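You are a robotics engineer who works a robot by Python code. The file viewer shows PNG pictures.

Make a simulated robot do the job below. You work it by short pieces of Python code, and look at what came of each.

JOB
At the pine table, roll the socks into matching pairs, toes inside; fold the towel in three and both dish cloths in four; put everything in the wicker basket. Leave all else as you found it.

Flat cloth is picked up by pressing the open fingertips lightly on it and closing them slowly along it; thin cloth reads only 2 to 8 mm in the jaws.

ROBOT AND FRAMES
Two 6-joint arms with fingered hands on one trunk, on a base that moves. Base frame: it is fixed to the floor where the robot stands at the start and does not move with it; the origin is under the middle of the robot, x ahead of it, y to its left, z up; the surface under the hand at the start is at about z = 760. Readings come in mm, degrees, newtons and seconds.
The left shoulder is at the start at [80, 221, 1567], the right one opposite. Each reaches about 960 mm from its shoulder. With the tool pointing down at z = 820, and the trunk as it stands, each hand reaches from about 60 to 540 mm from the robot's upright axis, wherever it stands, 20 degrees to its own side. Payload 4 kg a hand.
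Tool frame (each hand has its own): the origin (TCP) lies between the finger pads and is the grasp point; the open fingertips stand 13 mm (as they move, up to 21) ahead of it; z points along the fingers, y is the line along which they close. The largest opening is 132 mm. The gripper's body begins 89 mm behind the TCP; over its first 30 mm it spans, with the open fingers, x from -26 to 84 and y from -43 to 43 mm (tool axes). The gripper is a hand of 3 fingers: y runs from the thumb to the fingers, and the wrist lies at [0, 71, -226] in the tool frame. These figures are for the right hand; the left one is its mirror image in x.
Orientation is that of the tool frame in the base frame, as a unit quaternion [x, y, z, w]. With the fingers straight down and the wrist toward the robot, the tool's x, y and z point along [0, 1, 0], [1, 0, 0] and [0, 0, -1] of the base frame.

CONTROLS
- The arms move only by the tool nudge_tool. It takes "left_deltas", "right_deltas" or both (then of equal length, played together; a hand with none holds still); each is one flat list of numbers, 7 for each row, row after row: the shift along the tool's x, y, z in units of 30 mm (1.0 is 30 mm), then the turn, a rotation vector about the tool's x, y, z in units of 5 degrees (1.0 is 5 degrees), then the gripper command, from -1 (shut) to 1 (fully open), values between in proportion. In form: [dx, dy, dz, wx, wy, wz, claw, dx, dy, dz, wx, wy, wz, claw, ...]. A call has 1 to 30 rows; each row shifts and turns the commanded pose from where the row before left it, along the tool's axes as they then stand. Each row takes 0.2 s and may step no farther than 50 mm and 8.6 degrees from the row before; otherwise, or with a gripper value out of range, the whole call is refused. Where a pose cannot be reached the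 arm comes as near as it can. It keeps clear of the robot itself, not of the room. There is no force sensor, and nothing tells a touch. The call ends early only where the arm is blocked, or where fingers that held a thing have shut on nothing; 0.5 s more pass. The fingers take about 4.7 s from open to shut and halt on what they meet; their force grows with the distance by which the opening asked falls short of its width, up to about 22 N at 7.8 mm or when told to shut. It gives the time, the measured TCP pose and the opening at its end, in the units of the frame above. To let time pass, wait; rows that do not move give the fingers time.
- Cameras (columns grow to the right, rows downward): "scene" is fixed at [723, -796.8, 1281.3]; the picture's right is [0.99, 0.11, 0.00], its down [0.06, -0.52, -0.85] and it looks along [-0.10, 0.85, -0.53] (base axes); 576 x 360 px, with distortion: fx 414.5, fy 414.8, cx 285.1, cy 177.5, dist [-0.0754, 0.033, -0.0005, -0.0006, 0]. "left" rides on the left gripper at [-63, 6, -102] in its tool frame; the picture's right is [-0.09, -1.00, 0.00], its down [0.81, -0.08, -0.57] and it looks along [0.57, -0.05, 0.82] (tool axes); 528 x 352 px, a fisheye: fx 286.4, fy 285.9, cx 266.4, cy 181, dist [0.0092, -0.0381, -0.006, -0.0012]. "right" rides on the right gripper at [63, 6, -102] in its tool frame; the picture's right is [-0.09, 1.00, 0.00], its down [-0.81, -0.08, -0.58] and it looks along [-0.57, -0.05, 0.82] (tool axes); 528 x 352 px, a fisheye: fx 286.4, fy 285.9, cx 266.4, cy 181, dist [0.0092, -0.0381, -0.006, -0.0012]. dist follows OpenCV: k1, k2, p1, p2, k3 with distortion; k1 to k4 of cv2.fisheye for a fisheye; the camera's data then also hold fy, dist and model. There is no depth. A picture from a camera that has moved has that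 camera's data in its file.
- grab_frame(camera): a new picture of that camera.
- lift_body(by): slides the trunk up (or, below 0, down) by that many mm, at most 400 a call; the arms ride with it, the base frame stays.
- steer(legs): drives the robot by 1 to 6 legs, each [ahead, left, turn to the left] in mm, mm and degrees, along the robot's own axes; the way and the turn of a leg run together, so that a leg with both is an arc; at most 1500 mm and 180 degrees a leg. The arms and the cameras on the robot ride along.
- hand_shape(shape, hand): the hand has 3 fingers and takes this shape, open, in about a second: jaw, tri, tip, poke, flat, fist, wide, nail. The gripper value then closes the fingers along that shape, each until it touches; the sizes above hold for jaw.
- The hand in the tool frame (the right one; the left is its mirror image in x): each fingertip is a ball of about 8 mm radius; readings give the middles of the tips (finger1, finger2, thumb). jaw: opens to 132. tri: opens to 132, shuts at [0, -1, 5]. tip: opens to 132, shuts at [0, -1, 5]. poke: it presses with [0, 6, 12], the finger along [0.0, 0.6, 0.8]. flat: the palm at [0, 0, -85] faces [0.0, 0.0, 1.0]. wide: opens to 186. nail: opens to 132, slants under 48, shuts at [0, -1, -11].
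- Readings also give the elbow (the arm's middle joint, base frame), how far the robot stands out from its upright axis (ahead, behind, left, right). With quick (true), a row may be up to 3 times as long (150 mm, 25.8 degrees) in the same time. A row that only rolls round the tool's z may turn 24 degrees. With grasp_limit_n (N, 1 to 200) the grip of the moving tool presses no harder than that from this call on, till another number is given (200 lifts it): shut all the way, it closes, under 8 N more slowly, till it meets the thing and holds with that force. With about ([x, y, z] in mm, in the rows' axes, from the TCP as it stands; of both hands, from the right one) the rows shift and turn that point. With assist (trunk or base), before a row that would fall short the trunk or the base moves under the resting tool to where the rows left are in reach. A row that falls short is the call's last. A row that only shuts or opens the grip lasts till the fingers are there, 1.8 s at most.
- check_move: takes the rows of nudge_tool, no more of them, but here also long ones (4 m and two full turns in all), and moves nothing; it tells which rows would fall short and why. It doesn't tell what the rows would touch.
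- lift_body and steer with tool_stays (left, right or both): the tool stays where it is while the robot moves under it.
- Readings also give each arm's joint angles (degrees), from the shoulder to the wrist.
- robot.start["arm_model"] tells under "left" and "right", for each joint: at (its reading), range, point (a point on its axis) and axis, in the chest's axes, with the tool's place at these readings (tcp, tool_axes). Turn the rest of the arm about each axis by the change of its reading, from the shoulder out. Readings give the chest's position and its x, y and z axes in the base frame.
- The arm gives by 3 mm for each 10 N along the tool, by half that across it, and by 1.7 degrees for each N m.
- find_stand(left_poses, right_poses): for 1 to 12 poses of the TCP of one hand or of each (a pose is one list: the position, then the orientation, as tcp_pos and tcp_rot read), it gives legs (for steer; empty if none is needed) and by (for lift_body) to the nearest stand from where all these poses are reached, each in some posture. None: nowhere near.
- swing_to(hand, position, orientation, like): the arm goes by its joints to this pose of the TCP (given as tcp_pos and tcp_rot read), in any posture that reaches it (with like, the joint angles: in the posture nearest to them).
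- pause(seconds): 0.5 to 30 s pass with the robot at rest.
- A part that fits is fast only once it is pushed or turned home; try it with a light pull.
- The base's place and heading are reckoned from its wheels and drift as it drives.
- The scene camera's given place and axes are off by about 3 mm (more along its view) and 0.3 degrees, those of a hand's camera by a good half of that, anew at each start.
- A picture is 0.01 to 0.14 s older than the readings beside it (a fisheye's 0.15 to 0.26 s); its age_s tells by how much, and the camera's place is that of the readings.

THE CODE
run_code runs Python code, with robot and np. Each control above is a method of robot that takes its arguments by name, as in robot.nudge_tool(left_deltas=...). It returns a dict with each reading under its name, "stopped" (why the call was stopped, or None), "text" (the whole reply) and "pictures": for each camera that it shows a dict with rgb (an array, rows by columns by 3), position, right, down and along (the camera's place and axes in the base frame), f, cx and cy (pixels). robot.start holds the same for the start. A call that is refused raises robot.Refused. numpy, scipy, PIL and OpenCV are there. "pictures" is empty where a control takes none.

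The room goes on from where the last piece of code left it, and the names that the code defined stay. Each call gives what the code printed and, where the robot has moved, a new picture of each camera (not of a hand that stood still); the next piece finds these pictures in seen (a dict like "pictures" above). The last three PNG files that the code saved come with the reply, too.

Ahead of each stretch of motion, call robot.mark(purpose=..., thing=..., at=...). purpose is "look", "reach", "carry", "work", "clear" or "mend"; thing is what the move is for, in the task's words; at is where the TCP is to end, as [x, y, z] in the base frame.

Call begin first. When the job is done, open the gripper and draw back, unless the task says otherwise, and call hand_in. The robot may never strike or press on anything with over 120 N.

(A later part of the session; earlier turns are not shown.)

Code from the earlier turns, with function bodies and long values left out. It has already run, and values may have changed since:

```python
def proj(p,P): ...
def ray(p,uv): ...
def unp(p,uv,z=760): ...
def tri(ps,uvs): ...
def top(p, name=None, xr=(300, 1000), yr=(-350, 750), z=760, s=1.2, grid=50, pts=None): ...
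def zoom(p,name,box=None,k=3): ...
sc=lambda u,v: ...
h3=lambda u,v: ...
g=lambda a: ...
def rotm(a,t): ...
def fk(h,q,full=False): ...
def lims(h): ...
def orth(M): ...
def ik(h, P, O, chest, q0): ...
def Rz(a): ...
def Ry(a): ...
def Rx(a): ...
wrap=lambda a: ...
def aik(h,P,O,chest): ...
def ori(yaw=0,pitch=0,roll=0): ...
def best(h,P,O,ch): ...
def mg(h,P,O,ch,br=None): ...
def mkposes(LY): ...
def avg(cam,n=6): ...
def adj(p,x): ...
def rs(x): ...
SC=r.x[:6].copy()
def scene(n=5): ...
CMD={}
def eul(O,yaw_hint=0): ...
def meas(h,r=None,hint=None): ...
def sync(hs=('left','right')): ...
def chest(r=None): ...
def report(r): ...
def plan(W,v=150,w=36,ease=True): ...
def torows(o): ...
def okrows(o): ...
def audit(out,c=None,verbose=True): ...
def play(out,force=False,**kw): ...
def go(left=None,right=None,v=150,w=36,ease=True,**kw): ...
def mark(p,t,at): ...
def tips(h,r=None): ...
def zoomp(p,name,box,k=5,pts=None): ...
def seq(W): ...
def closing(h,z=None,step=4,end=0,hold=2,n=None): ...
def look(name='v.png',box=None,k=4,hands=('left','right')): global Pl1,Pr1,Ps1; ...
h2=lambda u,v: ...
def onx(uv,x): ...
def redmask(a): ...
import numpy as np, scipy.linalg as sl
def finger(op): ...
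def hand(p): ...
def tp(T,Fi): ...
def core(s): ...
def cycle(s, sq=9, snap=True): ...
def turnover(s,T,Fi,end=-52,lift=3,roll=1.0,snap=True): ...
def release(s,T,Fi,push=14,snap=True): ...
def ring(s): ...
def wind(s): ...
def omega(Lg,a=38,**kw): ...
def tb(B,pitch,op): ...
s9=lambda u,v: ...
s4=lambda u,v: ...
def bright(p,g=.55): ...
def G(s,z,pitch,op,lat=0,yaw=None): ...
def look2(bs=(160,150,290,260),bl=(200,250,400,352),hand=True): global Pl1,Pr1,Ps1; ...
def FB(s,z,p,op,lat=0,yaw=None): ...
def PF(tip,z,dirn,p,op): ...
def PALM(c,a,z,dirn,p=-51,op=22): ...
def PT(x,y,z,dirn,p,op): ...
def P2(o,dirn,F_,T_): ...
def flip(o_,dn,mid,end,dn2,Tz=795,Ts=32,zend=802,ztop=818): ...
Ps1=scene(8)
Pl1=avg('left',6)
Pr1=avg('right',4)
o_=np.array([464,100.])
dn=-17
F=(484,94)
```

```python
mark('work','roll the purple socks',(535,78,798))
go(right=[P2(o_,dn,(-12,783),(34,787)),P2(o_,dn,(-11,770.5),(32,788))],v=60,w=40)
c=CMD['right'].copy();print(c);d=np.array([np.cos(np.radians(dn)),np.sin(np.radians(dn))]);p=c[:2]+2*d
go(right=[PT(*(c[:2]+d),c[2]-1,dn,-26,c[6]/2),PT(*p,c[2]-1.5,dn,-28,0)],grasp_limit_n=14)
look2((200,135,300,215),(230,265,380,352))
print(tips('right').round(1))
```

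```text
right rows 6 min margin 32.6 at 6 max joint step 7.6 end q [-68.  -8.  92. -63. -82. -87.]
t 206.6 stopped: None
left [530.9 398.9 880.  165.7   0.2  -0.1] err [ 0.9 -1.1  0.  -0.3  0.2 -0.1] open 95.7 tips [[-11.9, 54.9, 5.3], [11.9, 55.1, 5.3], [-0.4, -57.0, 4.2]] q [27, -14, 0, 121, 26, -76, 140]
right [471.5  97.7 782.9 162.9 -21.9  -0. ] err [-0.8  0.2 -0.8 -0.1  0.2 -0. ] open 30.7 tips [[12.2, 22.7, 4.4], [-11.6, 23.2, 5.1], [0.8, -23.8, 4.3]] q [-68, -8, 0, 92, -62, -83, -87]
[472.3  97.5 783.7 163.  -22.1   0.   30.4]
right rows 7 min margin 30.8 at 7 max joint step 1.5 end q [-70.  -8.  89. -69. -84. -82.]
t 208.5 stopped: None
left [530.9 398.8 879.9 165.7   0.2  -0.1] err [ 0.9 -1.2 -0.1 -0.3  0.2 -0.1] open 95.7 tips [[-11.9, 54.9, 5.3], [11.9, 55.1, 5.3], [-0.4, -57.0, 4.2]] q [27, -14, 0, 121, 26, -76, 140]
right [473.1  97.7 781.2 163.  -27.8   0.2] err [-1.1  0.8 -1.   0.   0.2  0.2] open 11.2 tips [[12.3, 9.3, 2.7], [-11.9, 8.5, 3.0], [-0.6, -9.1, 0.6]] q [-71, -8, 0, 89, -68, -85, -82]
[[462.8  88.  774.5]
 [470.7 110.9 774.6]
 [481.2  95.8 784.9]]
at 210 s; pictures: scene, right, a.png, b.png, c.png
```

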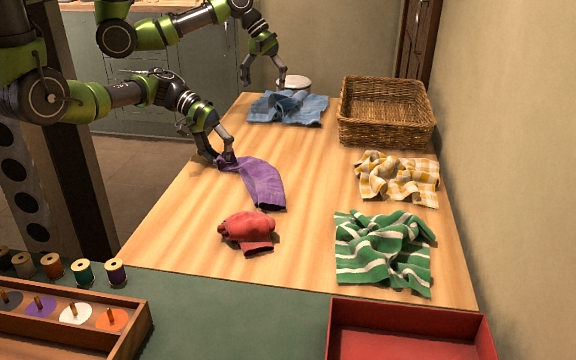

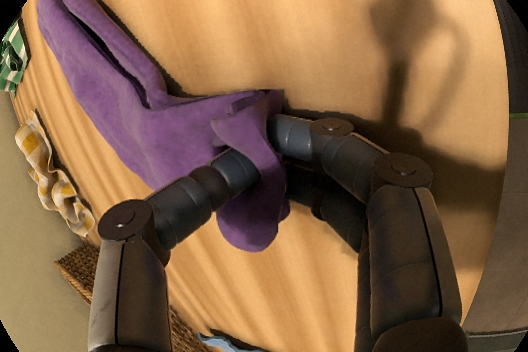

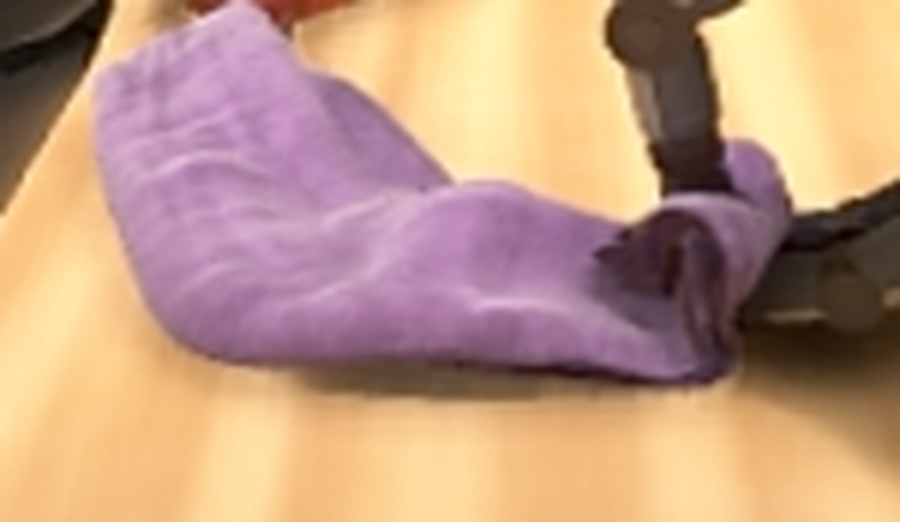

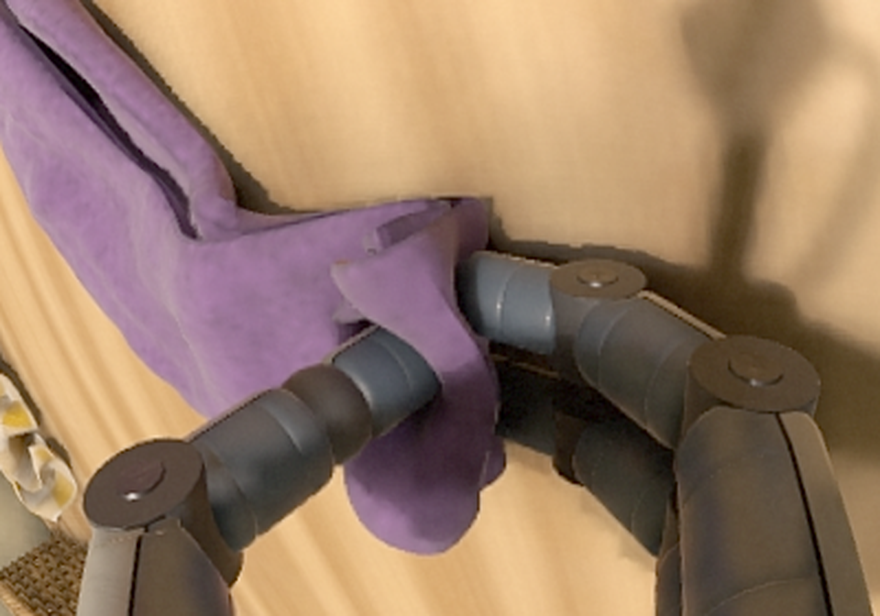

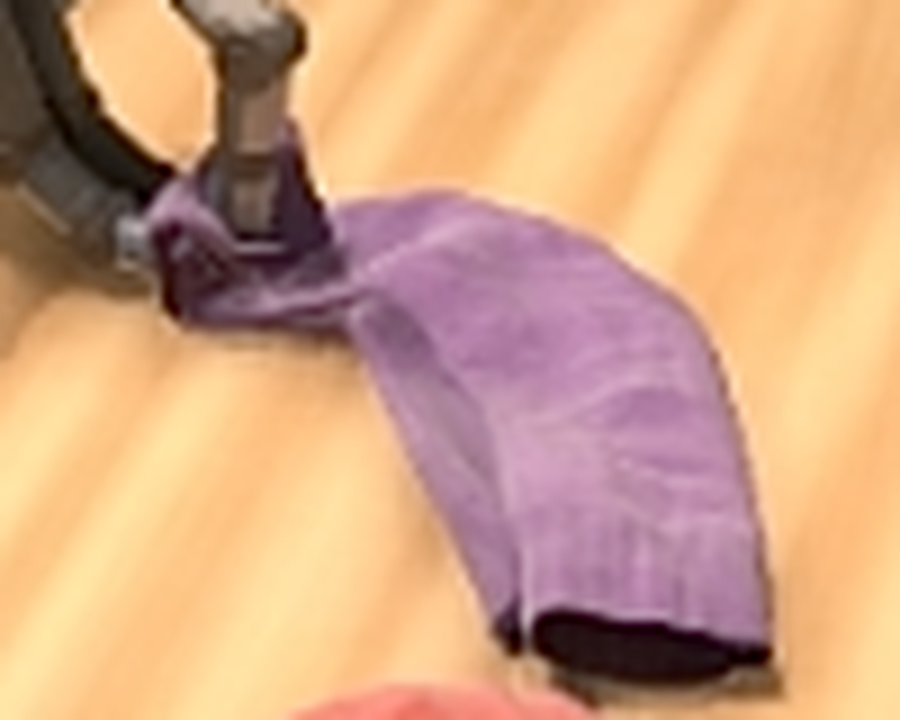

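```python
p=CMD['right'][:2].copy();mid=np.array([508,88.]);end=np.array([538,76.]);dn2=-30
a=p+(mid-p)*.4
go(right=[PT(*a,801,dn+(dn2-dn)*.2,0,0),PT(*mid,812,dn+(dn2-dn)*.6,32,0),PT(*end,798,dn2,54,0)],v=60,w=40)
look2((200,135,300,215),(230,265,380,352))
print(tips('right').round(1))
```

```text
right rows 12 min margin 22.7 at 10 max joint step 9.0 end q [ -19.   17.   66.   10.  -91. -131.]
t 212.8 stopped: None
left [530.7 398.8 880.  165.7   0.2  -0.1] err [ 0.7 -1.2  0.  -0.3  0.2 -0.1] open 95.7 tips [[-11.9, 54.9, 5.3], [11.9, 55.1, 5.3], [-0.4, -57.0, 4.2]] q [27, -14, 0, 121, 26, -76, 140]
right [537.3  76.6 796.6 150.   54.    0.2] err [-0.7  0.6 -1.4  0.  -0.   0.2] open 7.8 tips [[12.6, 8.7, 4.4], [-11.9, 10.5, 5.0], [-0.4, -7.6, 1.6]] q [-20, 16, 0, 66, 11, -92, -131]
[[523.5  70.  801.1]
 [534.4  92.  802.1]
 [540.2  75.4 789.5]]
at 213 s; pictures: scene, right, a.png, b.png, c.png
```

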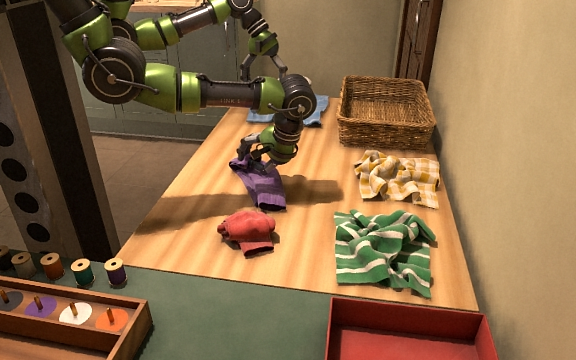

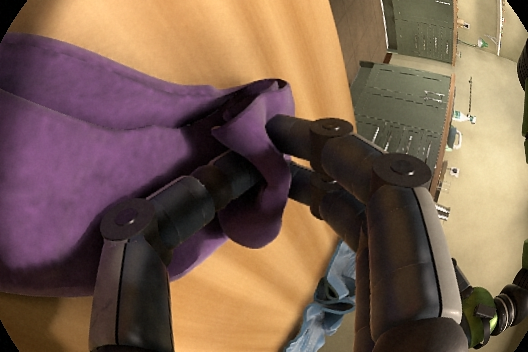

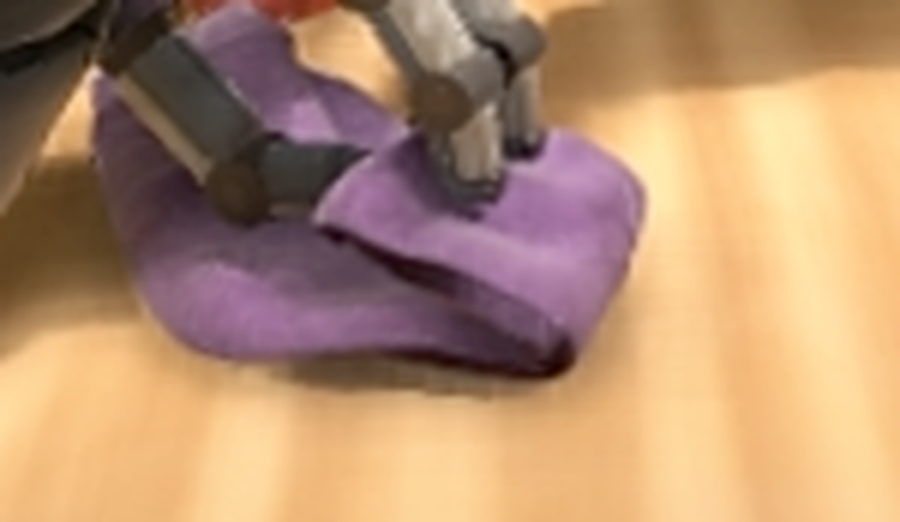

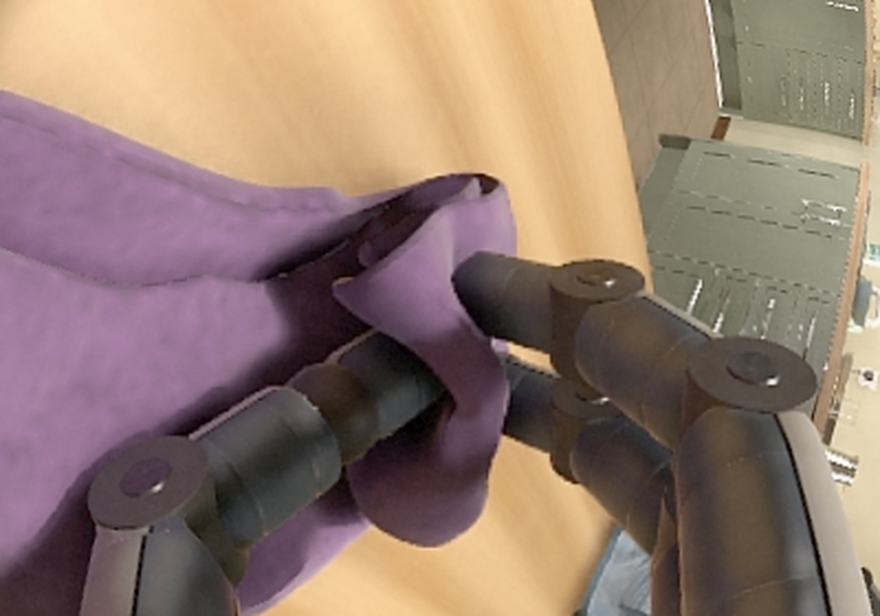

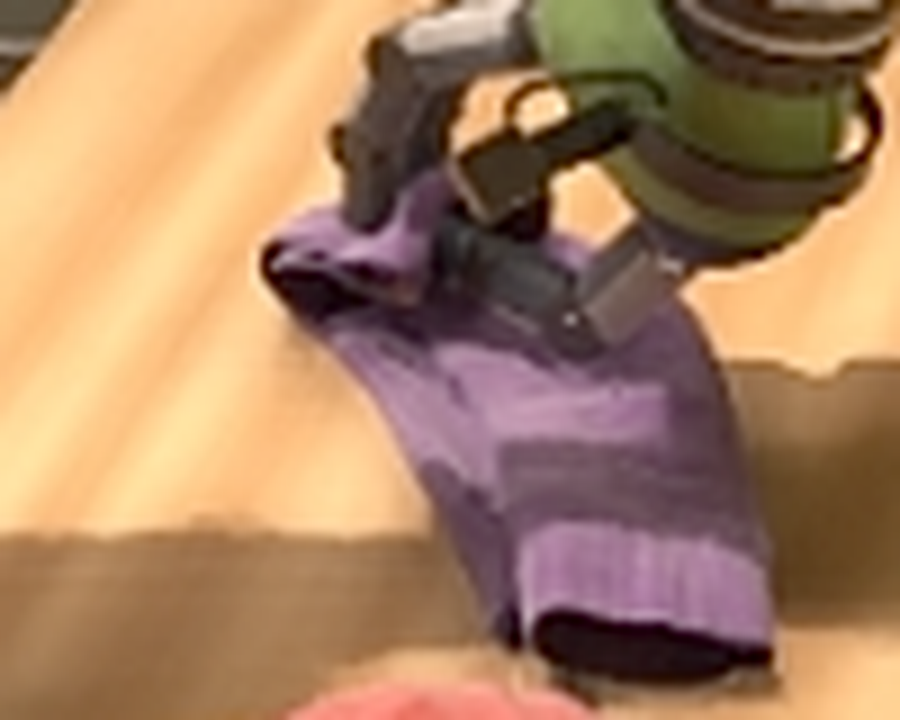

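```python
top(bright(Pl1,.8),'a.png',(440,700),(-100,170),z=772,s=3.4,grid=20,pts=tips('right'))
top(bright(Pr1,.6),'b.png',(440,700),(-100,170),z=772,s=3.4,grid=20,pts=tips('right'))
top(bright(Ps1,.8),'c.png',(440,700),(-100,170),z=772,s=3.4,grid=20,pts=tips('right'))
```

```text
at 213 s; pictures: a.png, b.png, c.png
```

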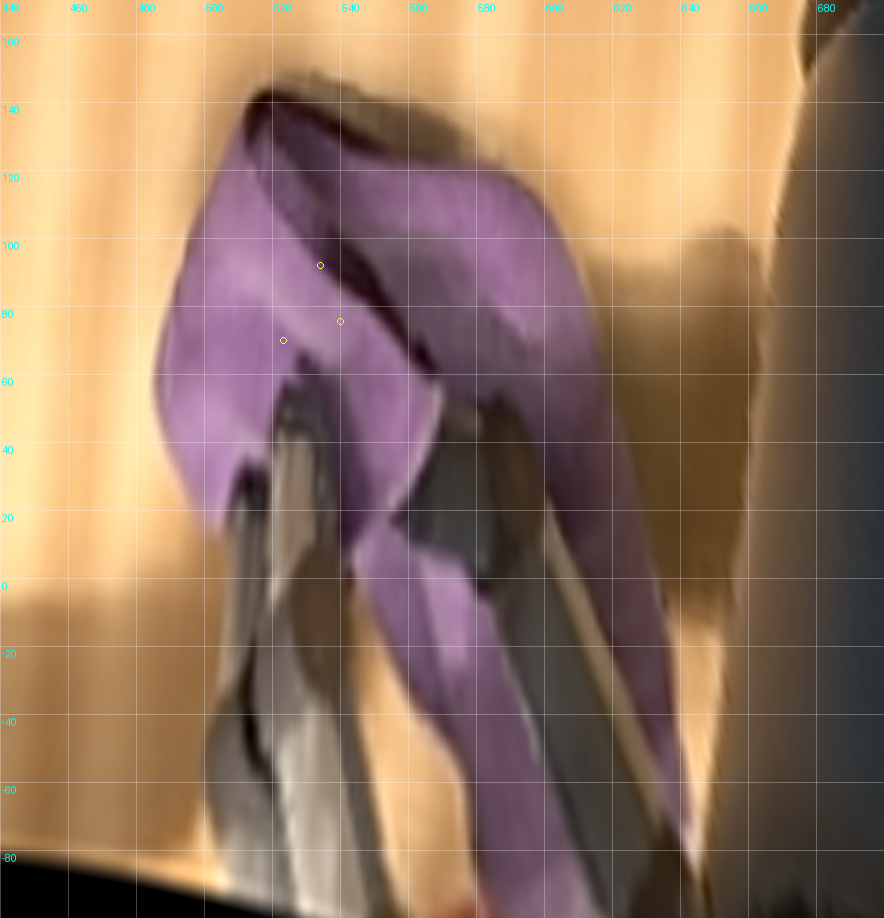

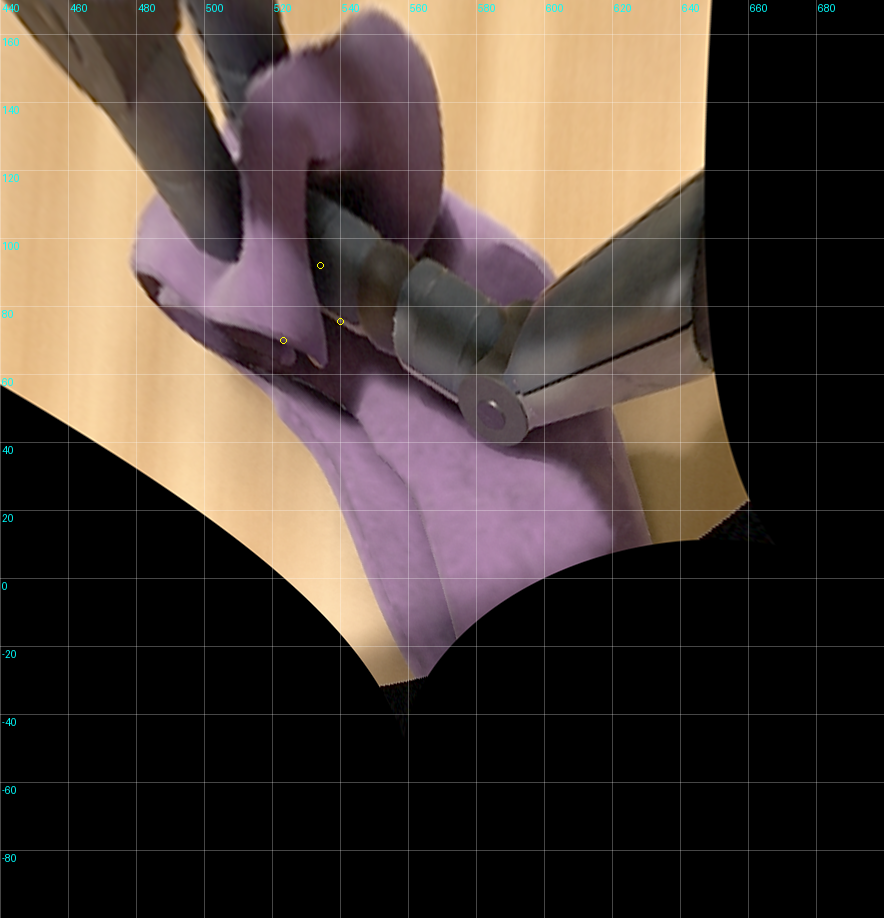

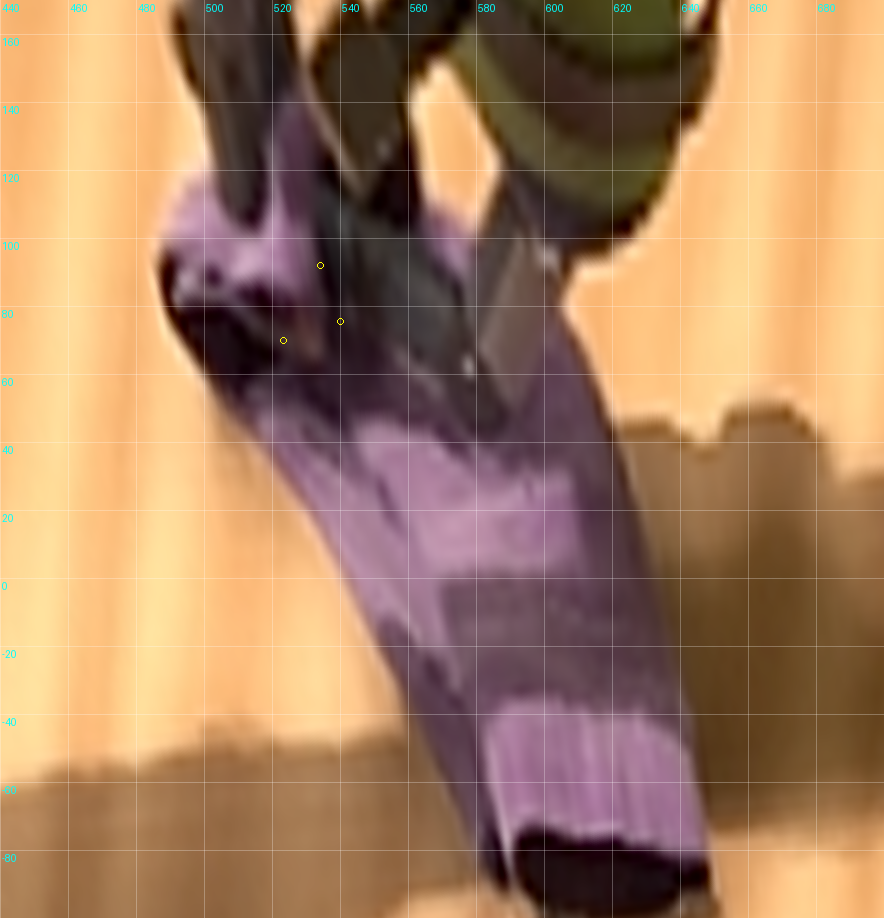

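```python
o_=np.array([500,101.]);dn=-31
mark('work','roll the purple socks',(512,94,797))
F=(530,82)
go(right=[PF(F,793,dn,30,0),PF(F,787,dn,6,0),PF(F,786,dn,-10,10),PF(F,786,dn,-18,22),P2(o_,dn,(34,791),(66,811)),P2(o_,dn,(27,803),(52,810)),P2(o_,dn,(16,804),(44,791)),P2(o_,dn,(-11,799),(39,790))],v=70,w=40)
look2((200,135,300,215),(230,265,380,352))
print(tips('right').round(1))
```

```text
right rows 31 min margin 23.5 at 0 max joint step 8.7 end q [ -43.    0.   95.  -29.  -86. -106.]
t 220.6 stopped: None
left [531.2 398.9 879.8 165.7   0.3  -0.2] err [ 1.2 -1.1 -0.2 -0.3  0.3 -0.2] open 95.7 tips [[-11.9, 54.9, 5.3], [11.9, 55.1, 5.3], [-0.4, -57.0, 4.2]] q [27, -14, 0, 121, 26, -76, 140]
right [512.2  94.2 798.5 149.   10.2  -0.1] err [-0.5  0.8 -0.7 -0.   0.  -0.1] open 34.6 tips [[12.3, 24.5, 5.8], [-11.9, 25.1, 5.0], [-0.4, -25.6, 3.7]] q [-44, 0, 0, 95, -29, -87, -106]
[[484.3  96.6 797.1]
 [496.4 117.6 798.1]
 [533.4  81.9 790.3]]
at 221 s; pictures: scene, right, a.png, b.png, c.png
```

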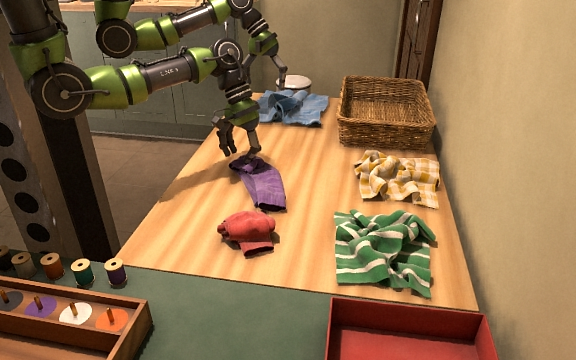

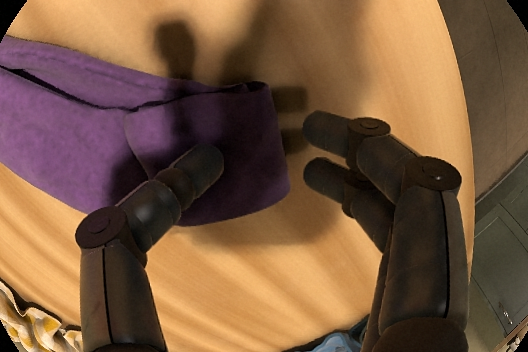

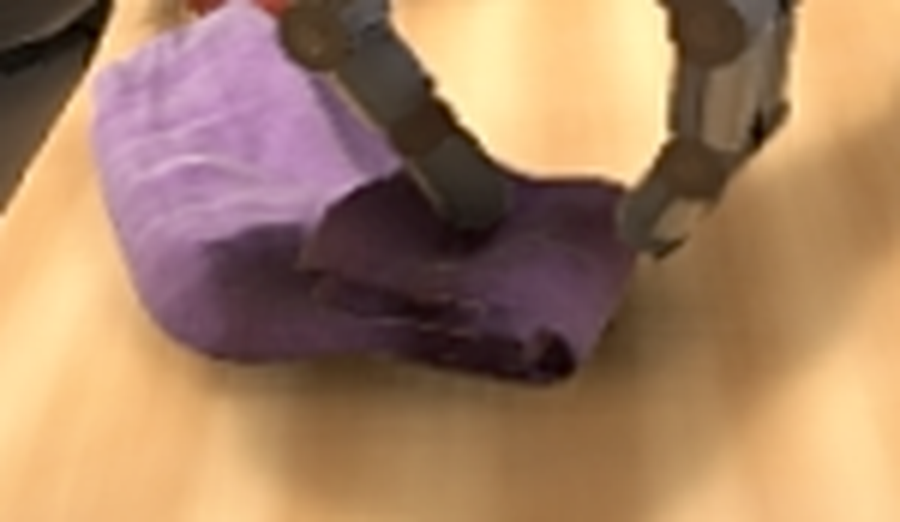

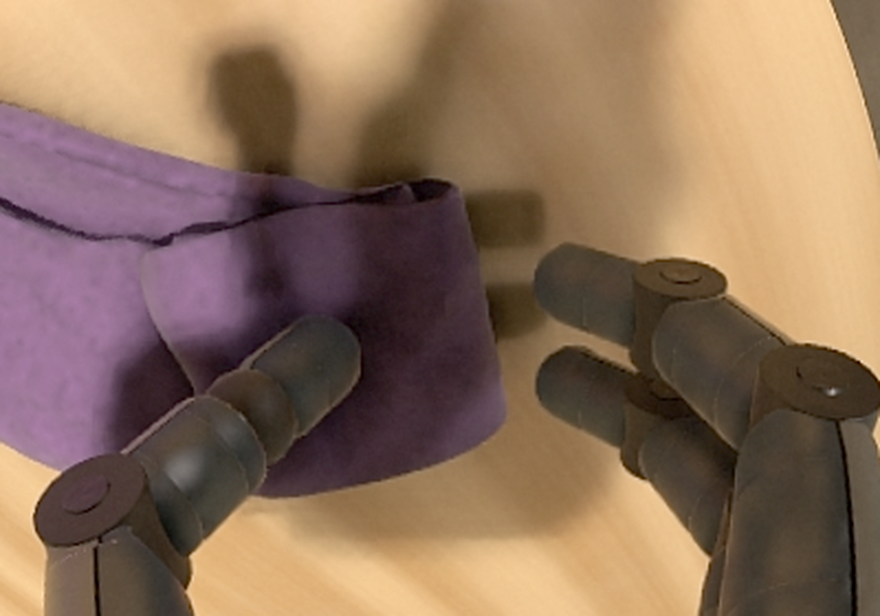

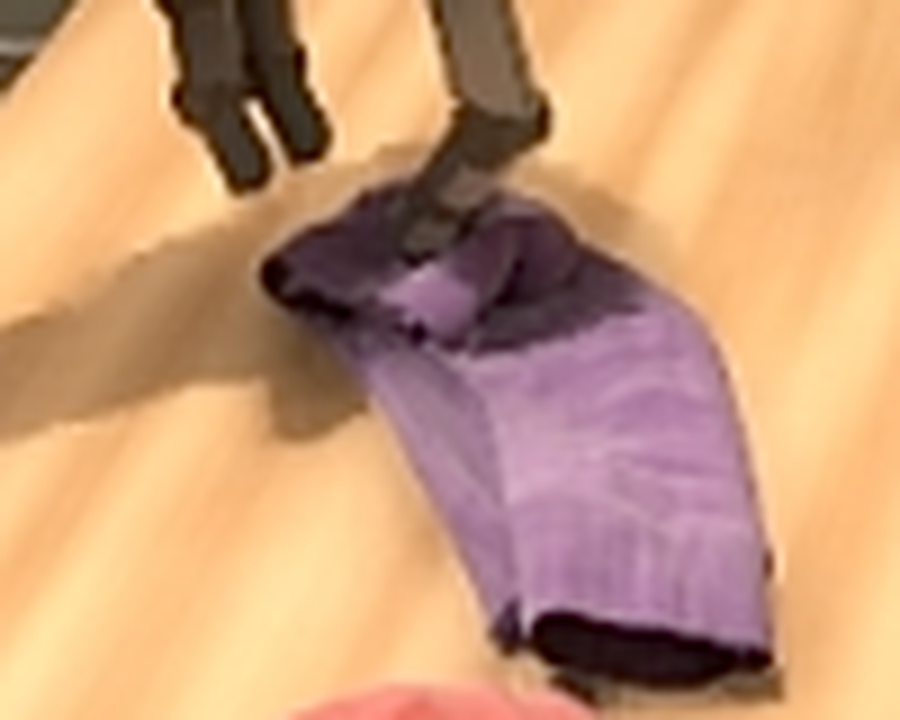

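```python
Pl1=avg('left',14);Pr1=avg('right',8);Ps1=scene(14)
a=zoomp(bright(Pl1,.55),'a.png',(270,280,340,335),14);a.rotate(180).save('a.png')
top(bright(Pr1,.55),'b.png',(460,680),(-60,160),z=778,s=4,grid=20,pts=tips('right'))
zoomp(bright(Ps1,.55),'c.png',(222,148,282,188),16)
```

```text
at 221 s; pictures: a.png, b.png, c.png
```

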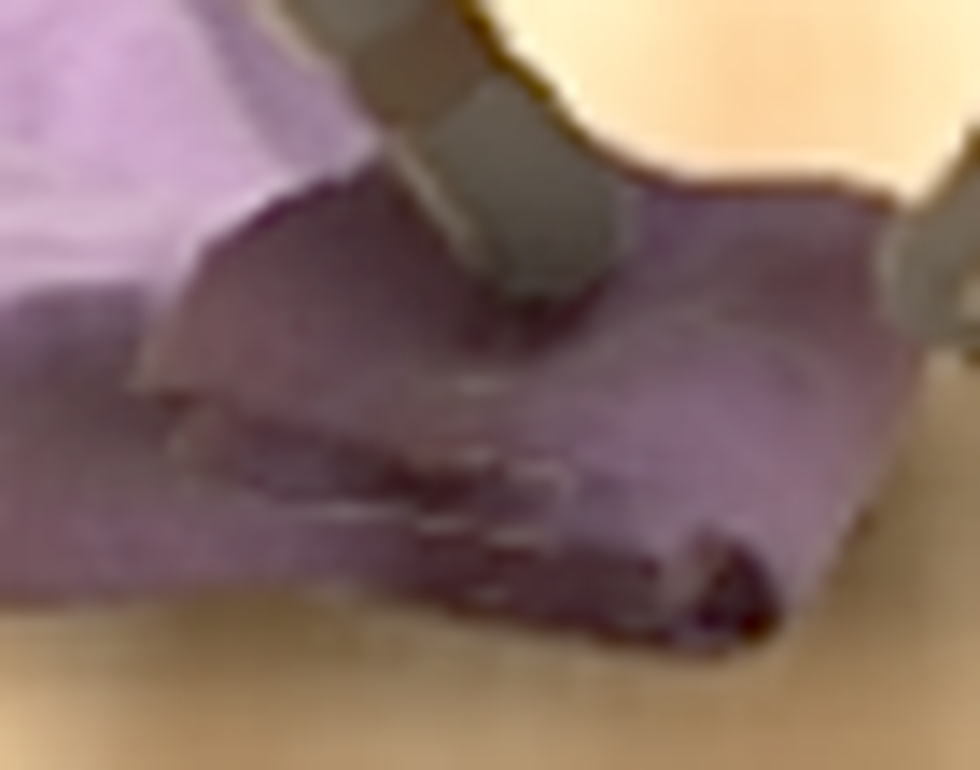

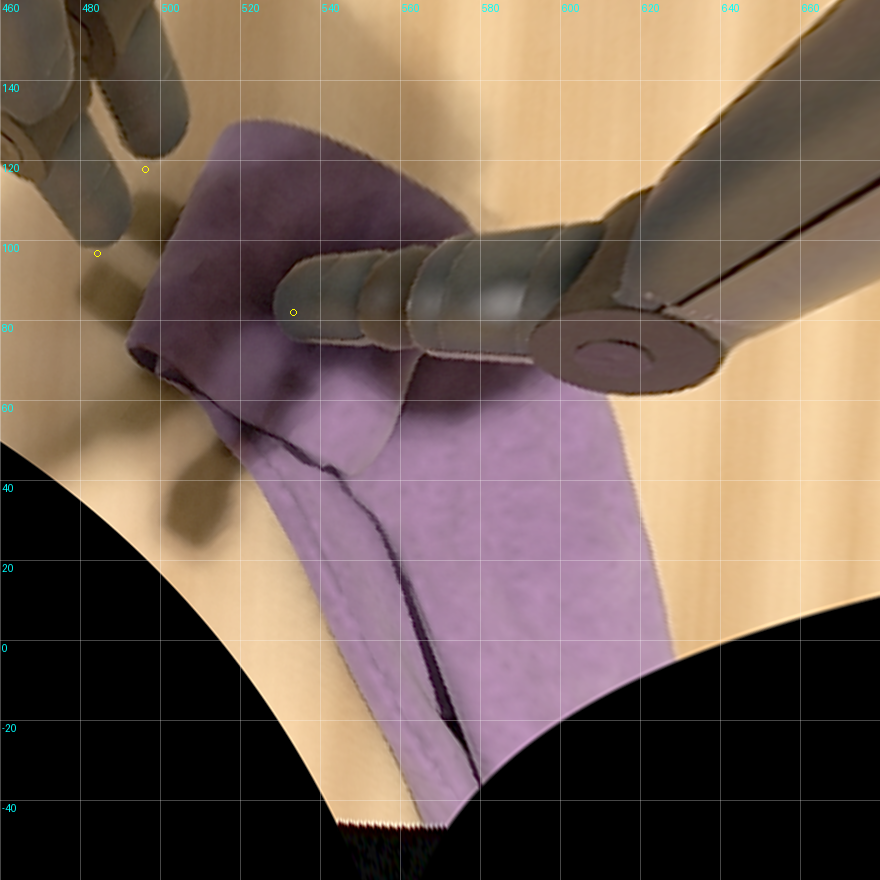

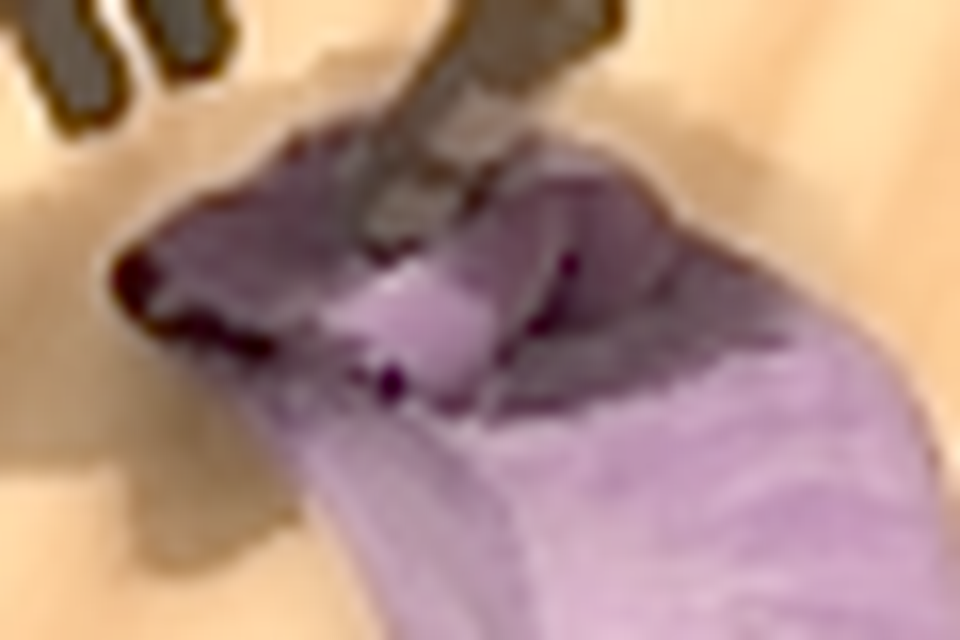

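```python
P0s=adj(robot.start['pictures']['scene'],SC)
top(bright(P0s,.8),'a.png',(330,800),(-330,400),z=765,s=1.5,grid=50)
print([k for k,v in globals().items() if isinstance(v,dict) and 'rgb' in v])
```

```text
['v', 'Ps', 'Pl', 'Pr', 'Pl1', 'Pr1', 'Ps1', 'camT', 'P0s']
at 221 s; pictures: a.png
```

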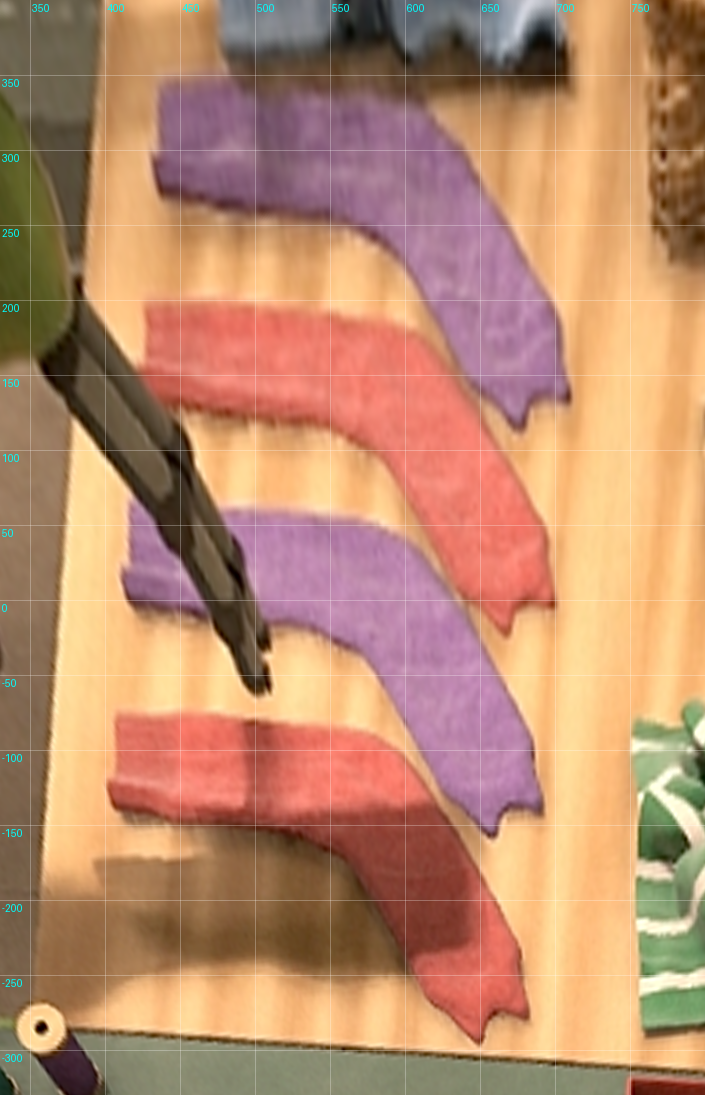

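```python
o_=np.array([503,100.]);dn=-31
def flip2(o_,dn,mid,end,dn2,Ts=36,Tz=791,zend=800,ztop=815,pre=True):
    W=[P2(o_,dn,(-12,785),(Ts+1,Tz))] if pre else []
    go(right=W+[P2(o_,dn,(-11,770.5),(Ts,Tz))],v=60,w=40)
    c=CMD['right'].copy();d=np.array([np.cos(np.radians(dn)),np.sin(np.radians(dn))]);p=c[:2]+2*d
    r=go(right=[PT(*(c[:2]+d),c[2]-1,dn,-27,c[6]/2),PT(*p,c[2]-1.5,dn,-28,0)],grasp_limit_n=14)
    if r['right_opening']<6: print('thin grip');return
    a=p+(np.array(mid)-p)*.4
    return go(right=[PT(*a,ztop-11,dn+(dn2-dn)*.2,0,0),PT(*mid,ztop,dn+(dn2-dn)*.6,32,0),PT(*end,zend,dn2,54,0)],v=60,w=40)
mark('work','roll the purple socks',(563,52,800))
flip2(o_,dn,(543,75),(563,52),-52)
look2((210,135,310,215),(230,265,380,352))
print(tips('right').round(1))
```

```text
right rows 6 min margin 25.1 at 6 max joint step 7.2 end q [-62.  -1.  84. -64. -90. -82.]
t 222.6 stopped: None
left [531.  398.9 879.9 165.7   0.3  -0.2] err [ 1.  -1.1 -0.1 -0.3  0.3 -0.2] open 95.7 tips [[-11.9, 54.9, 5.3], [11.9, 55.1, 5.3], [-0.4, -57.0, 4.2]] q [27, -14, 0, 121, 26, -76, 140]
right [511.   95.2 784.2 149.  -23.6  -0.2] err [-1.1  0.6 -0.9 -0.  -0.  -0.2] open 34.6 tips [[12.3, 24.5, 5.8], [-11.9, 25.1, 5.0], [-0.4, -25.6, 3.7]] q [-63, -1, 0, 84, -63, -90, -82]
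right rows 8 min margin 23.8 at 7 max joint step 1.1 end q [-64.   0.  80. -68. -91. -79.]
t 224.6 stopped: None
left [531.  399.  879.8 165.7   0.3  -0.2] err [ 1.  -1.  -0.2 -0.3  0.3 -0.2] open 95.7 tips [[-11.9, 54.9, 5.3], [11.9, 55.1, 5.3], [-0.4, -57.0, 4.2]] q [27, -14, 0, 121, 26, -76, 140]
right [512.3  94.6 783.2 149.  -27.6  -0.1] err [-1.5  1.1 -0.4 -0.   0.4 -0.1] open 9.4 tips [[12.5, 8.7, 3.1], [-12.5, 10.5, 3.6], [-0.2, -6.3, 0.4]] q [-64, 0, 0, 81, -67, -92, -79]
right rows 12 min margin 22.3 at 9 max joint step 7.9 end q [ -12.   12.   73.   12.  -91. -116.]
t 227.5 stopped: None
left [531.  398.5 880.  165.7   0.3  -0.2] err [ 1.  -1.5  0.  -0.3  0.3 -0.2] open 95.7 tips [[-11.9, 54.9, 5.3], [11.9, 55.1, 5.3], [-0.4, -57.0, 4.2]] q [27, -14, 0, 121, 26, -76, 140]
right [562.2  52.1 799.3 128.   54.3  -0.2] err [-0.8  0.1 -0.7 -0.   0.3 -0.2] open 6.0 tips [[12.9, 9.0, 3.6], [-12.3, 10.0, 5.2], [-0.7, -6.0, 0.7]] q [-12, 11, 0, 74, 13, -91, -116]
[[547.   50.6 804.5]
 [565.7  67.6 804.4]
 [564.6  50.2 794. ]]
at 227 s; pictures: scene, right, a.png, b.png, c.png
```

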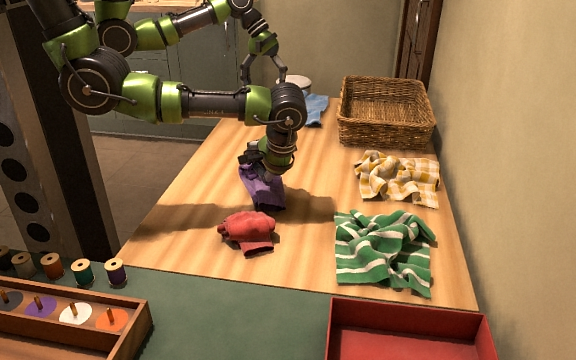

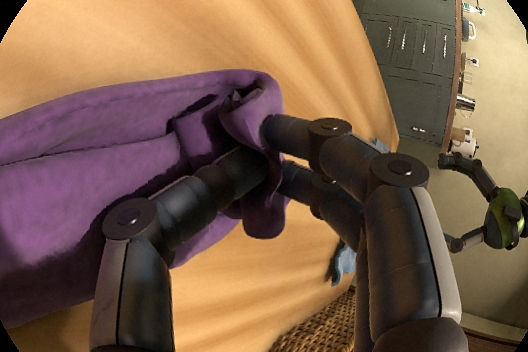

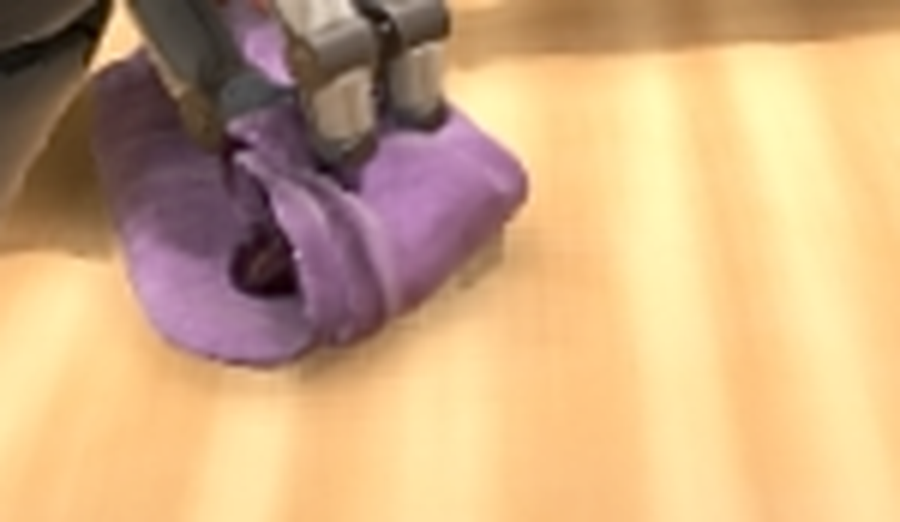

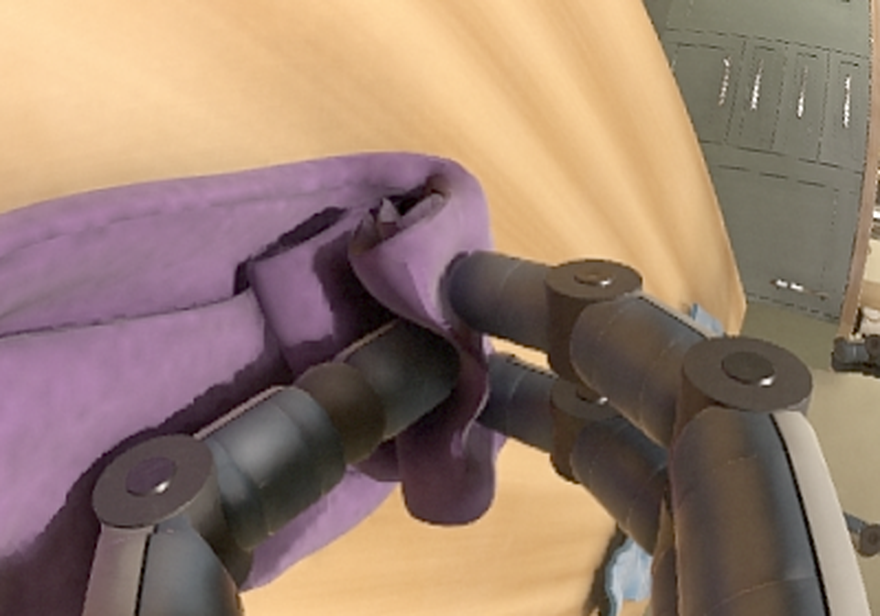

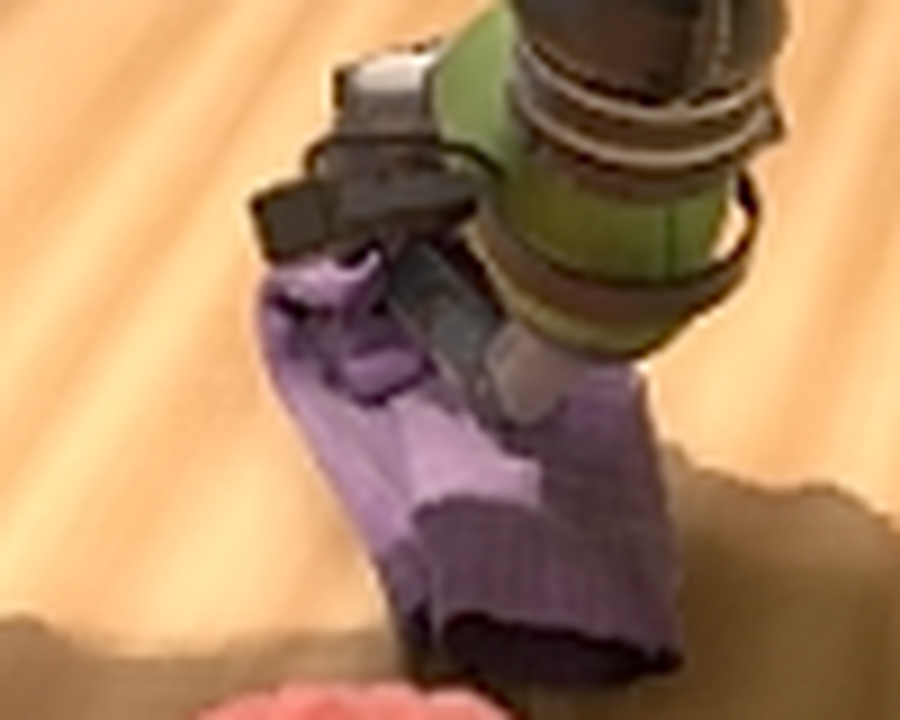

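```python
go(right=[PT(566,47,815,-54,54,0),PT(570,42,828,-56,54,0)],v=50,w=40)
look2((210,135,310,215),(230,265,380,352))
print(tips('right').round(1))
```

```text
right rows 5 min margin 19.6 at 5 max joint step 1.8 end q [ -10.   10.   80.   13.  -95. -113.]
t 229.0 stopped: None
left [531.  398.7 879.9 165.7   0.3  -0.2] err [ 1.  -1.3 -0.1 -0.3  0.3 -0.2] open 95.7 tips [[-11.9, 54.9, 5.3], [11.9, 55.1, 5.3], [-0.4, -57.0, 4.2]] q [27, -14, 0, 121, 26, -76, 140]
right [568.9  42.7 826.6 124.2  54.1   0.1] err [-1.1  0.7 -1.4  0.2  0.1  0.1] open 5.5 tips [[12.0, 8.9, 4.8], [-12.3, 10.0, 5.2], [0.4, -5.1, 1.1]] q [-10, 10, 0, 80, 13, -96, -113]
[[553.9  43.5 831. ]
 [573.4  58.  831.6]
 [569.8  40.7 821.8]]
at 229 s; pictures: scene, right, a.png, b.png, c.png
```

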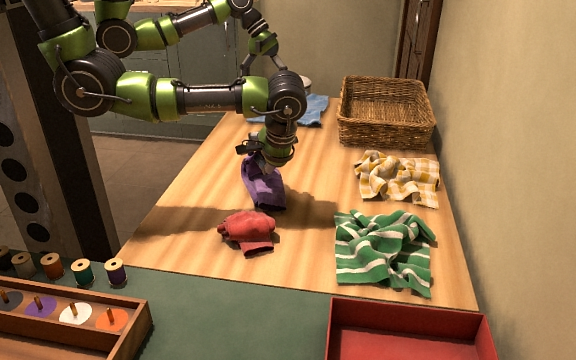

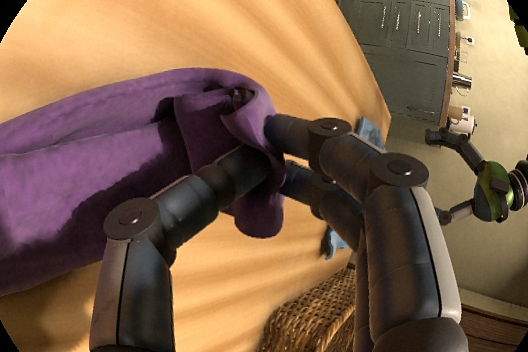

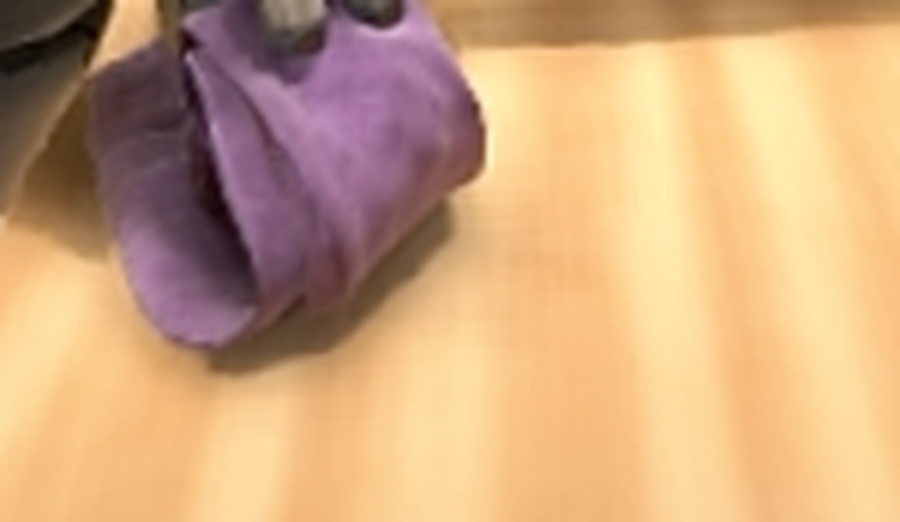

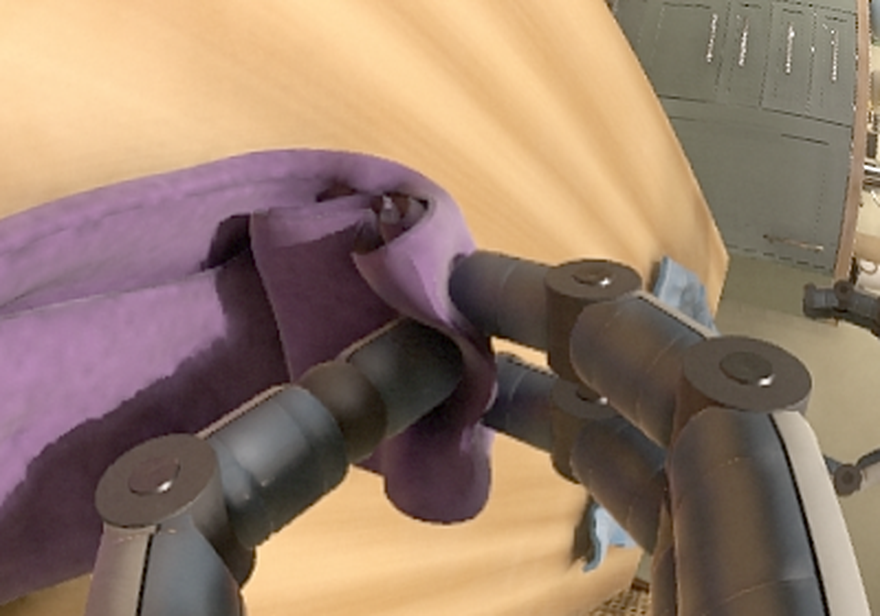

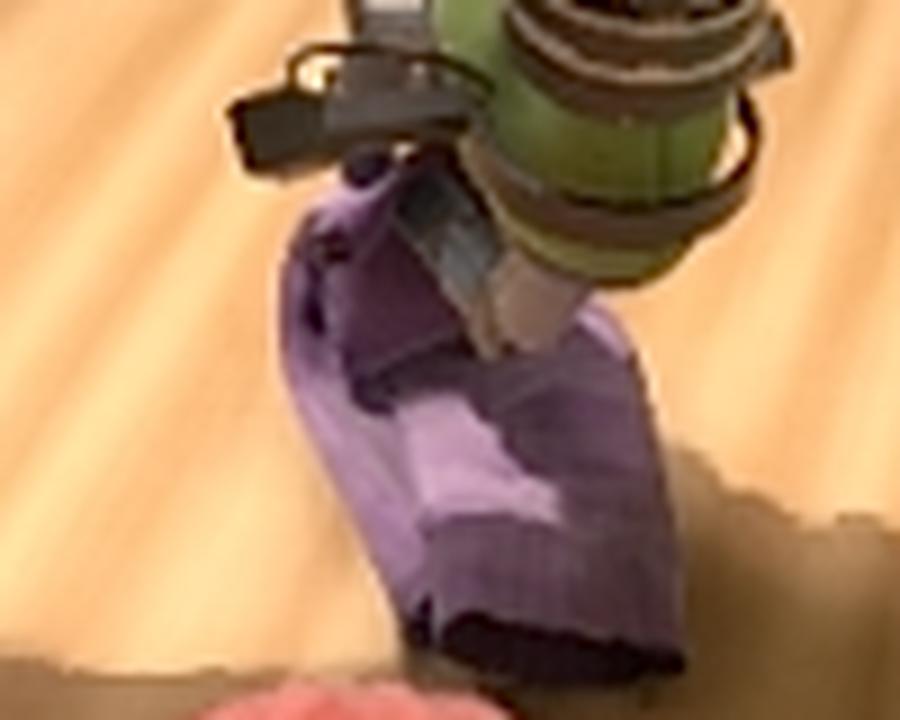

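```python
print(tri([Pr1,Ps1],[(173.6,96.8),(248.3,177)]))
print(unp(Pr1,[(60+205/2.2,270/2.2),(60+250/2.2,213/2.2)],775))
top(bright(Pr1,.55),'b.png',(480,700),(-90,130),z=775,s=4,grid=20,pts=tips('right'))
```

```text
(array([547.5,  31. , 769. ]), [array([-0. , -0.4]), array([ 0.1, -0. ])])
[[562.9  18.6 775. ]
 [548.4  26.6 775. ]]
at 229 s; pictures: b.png
```

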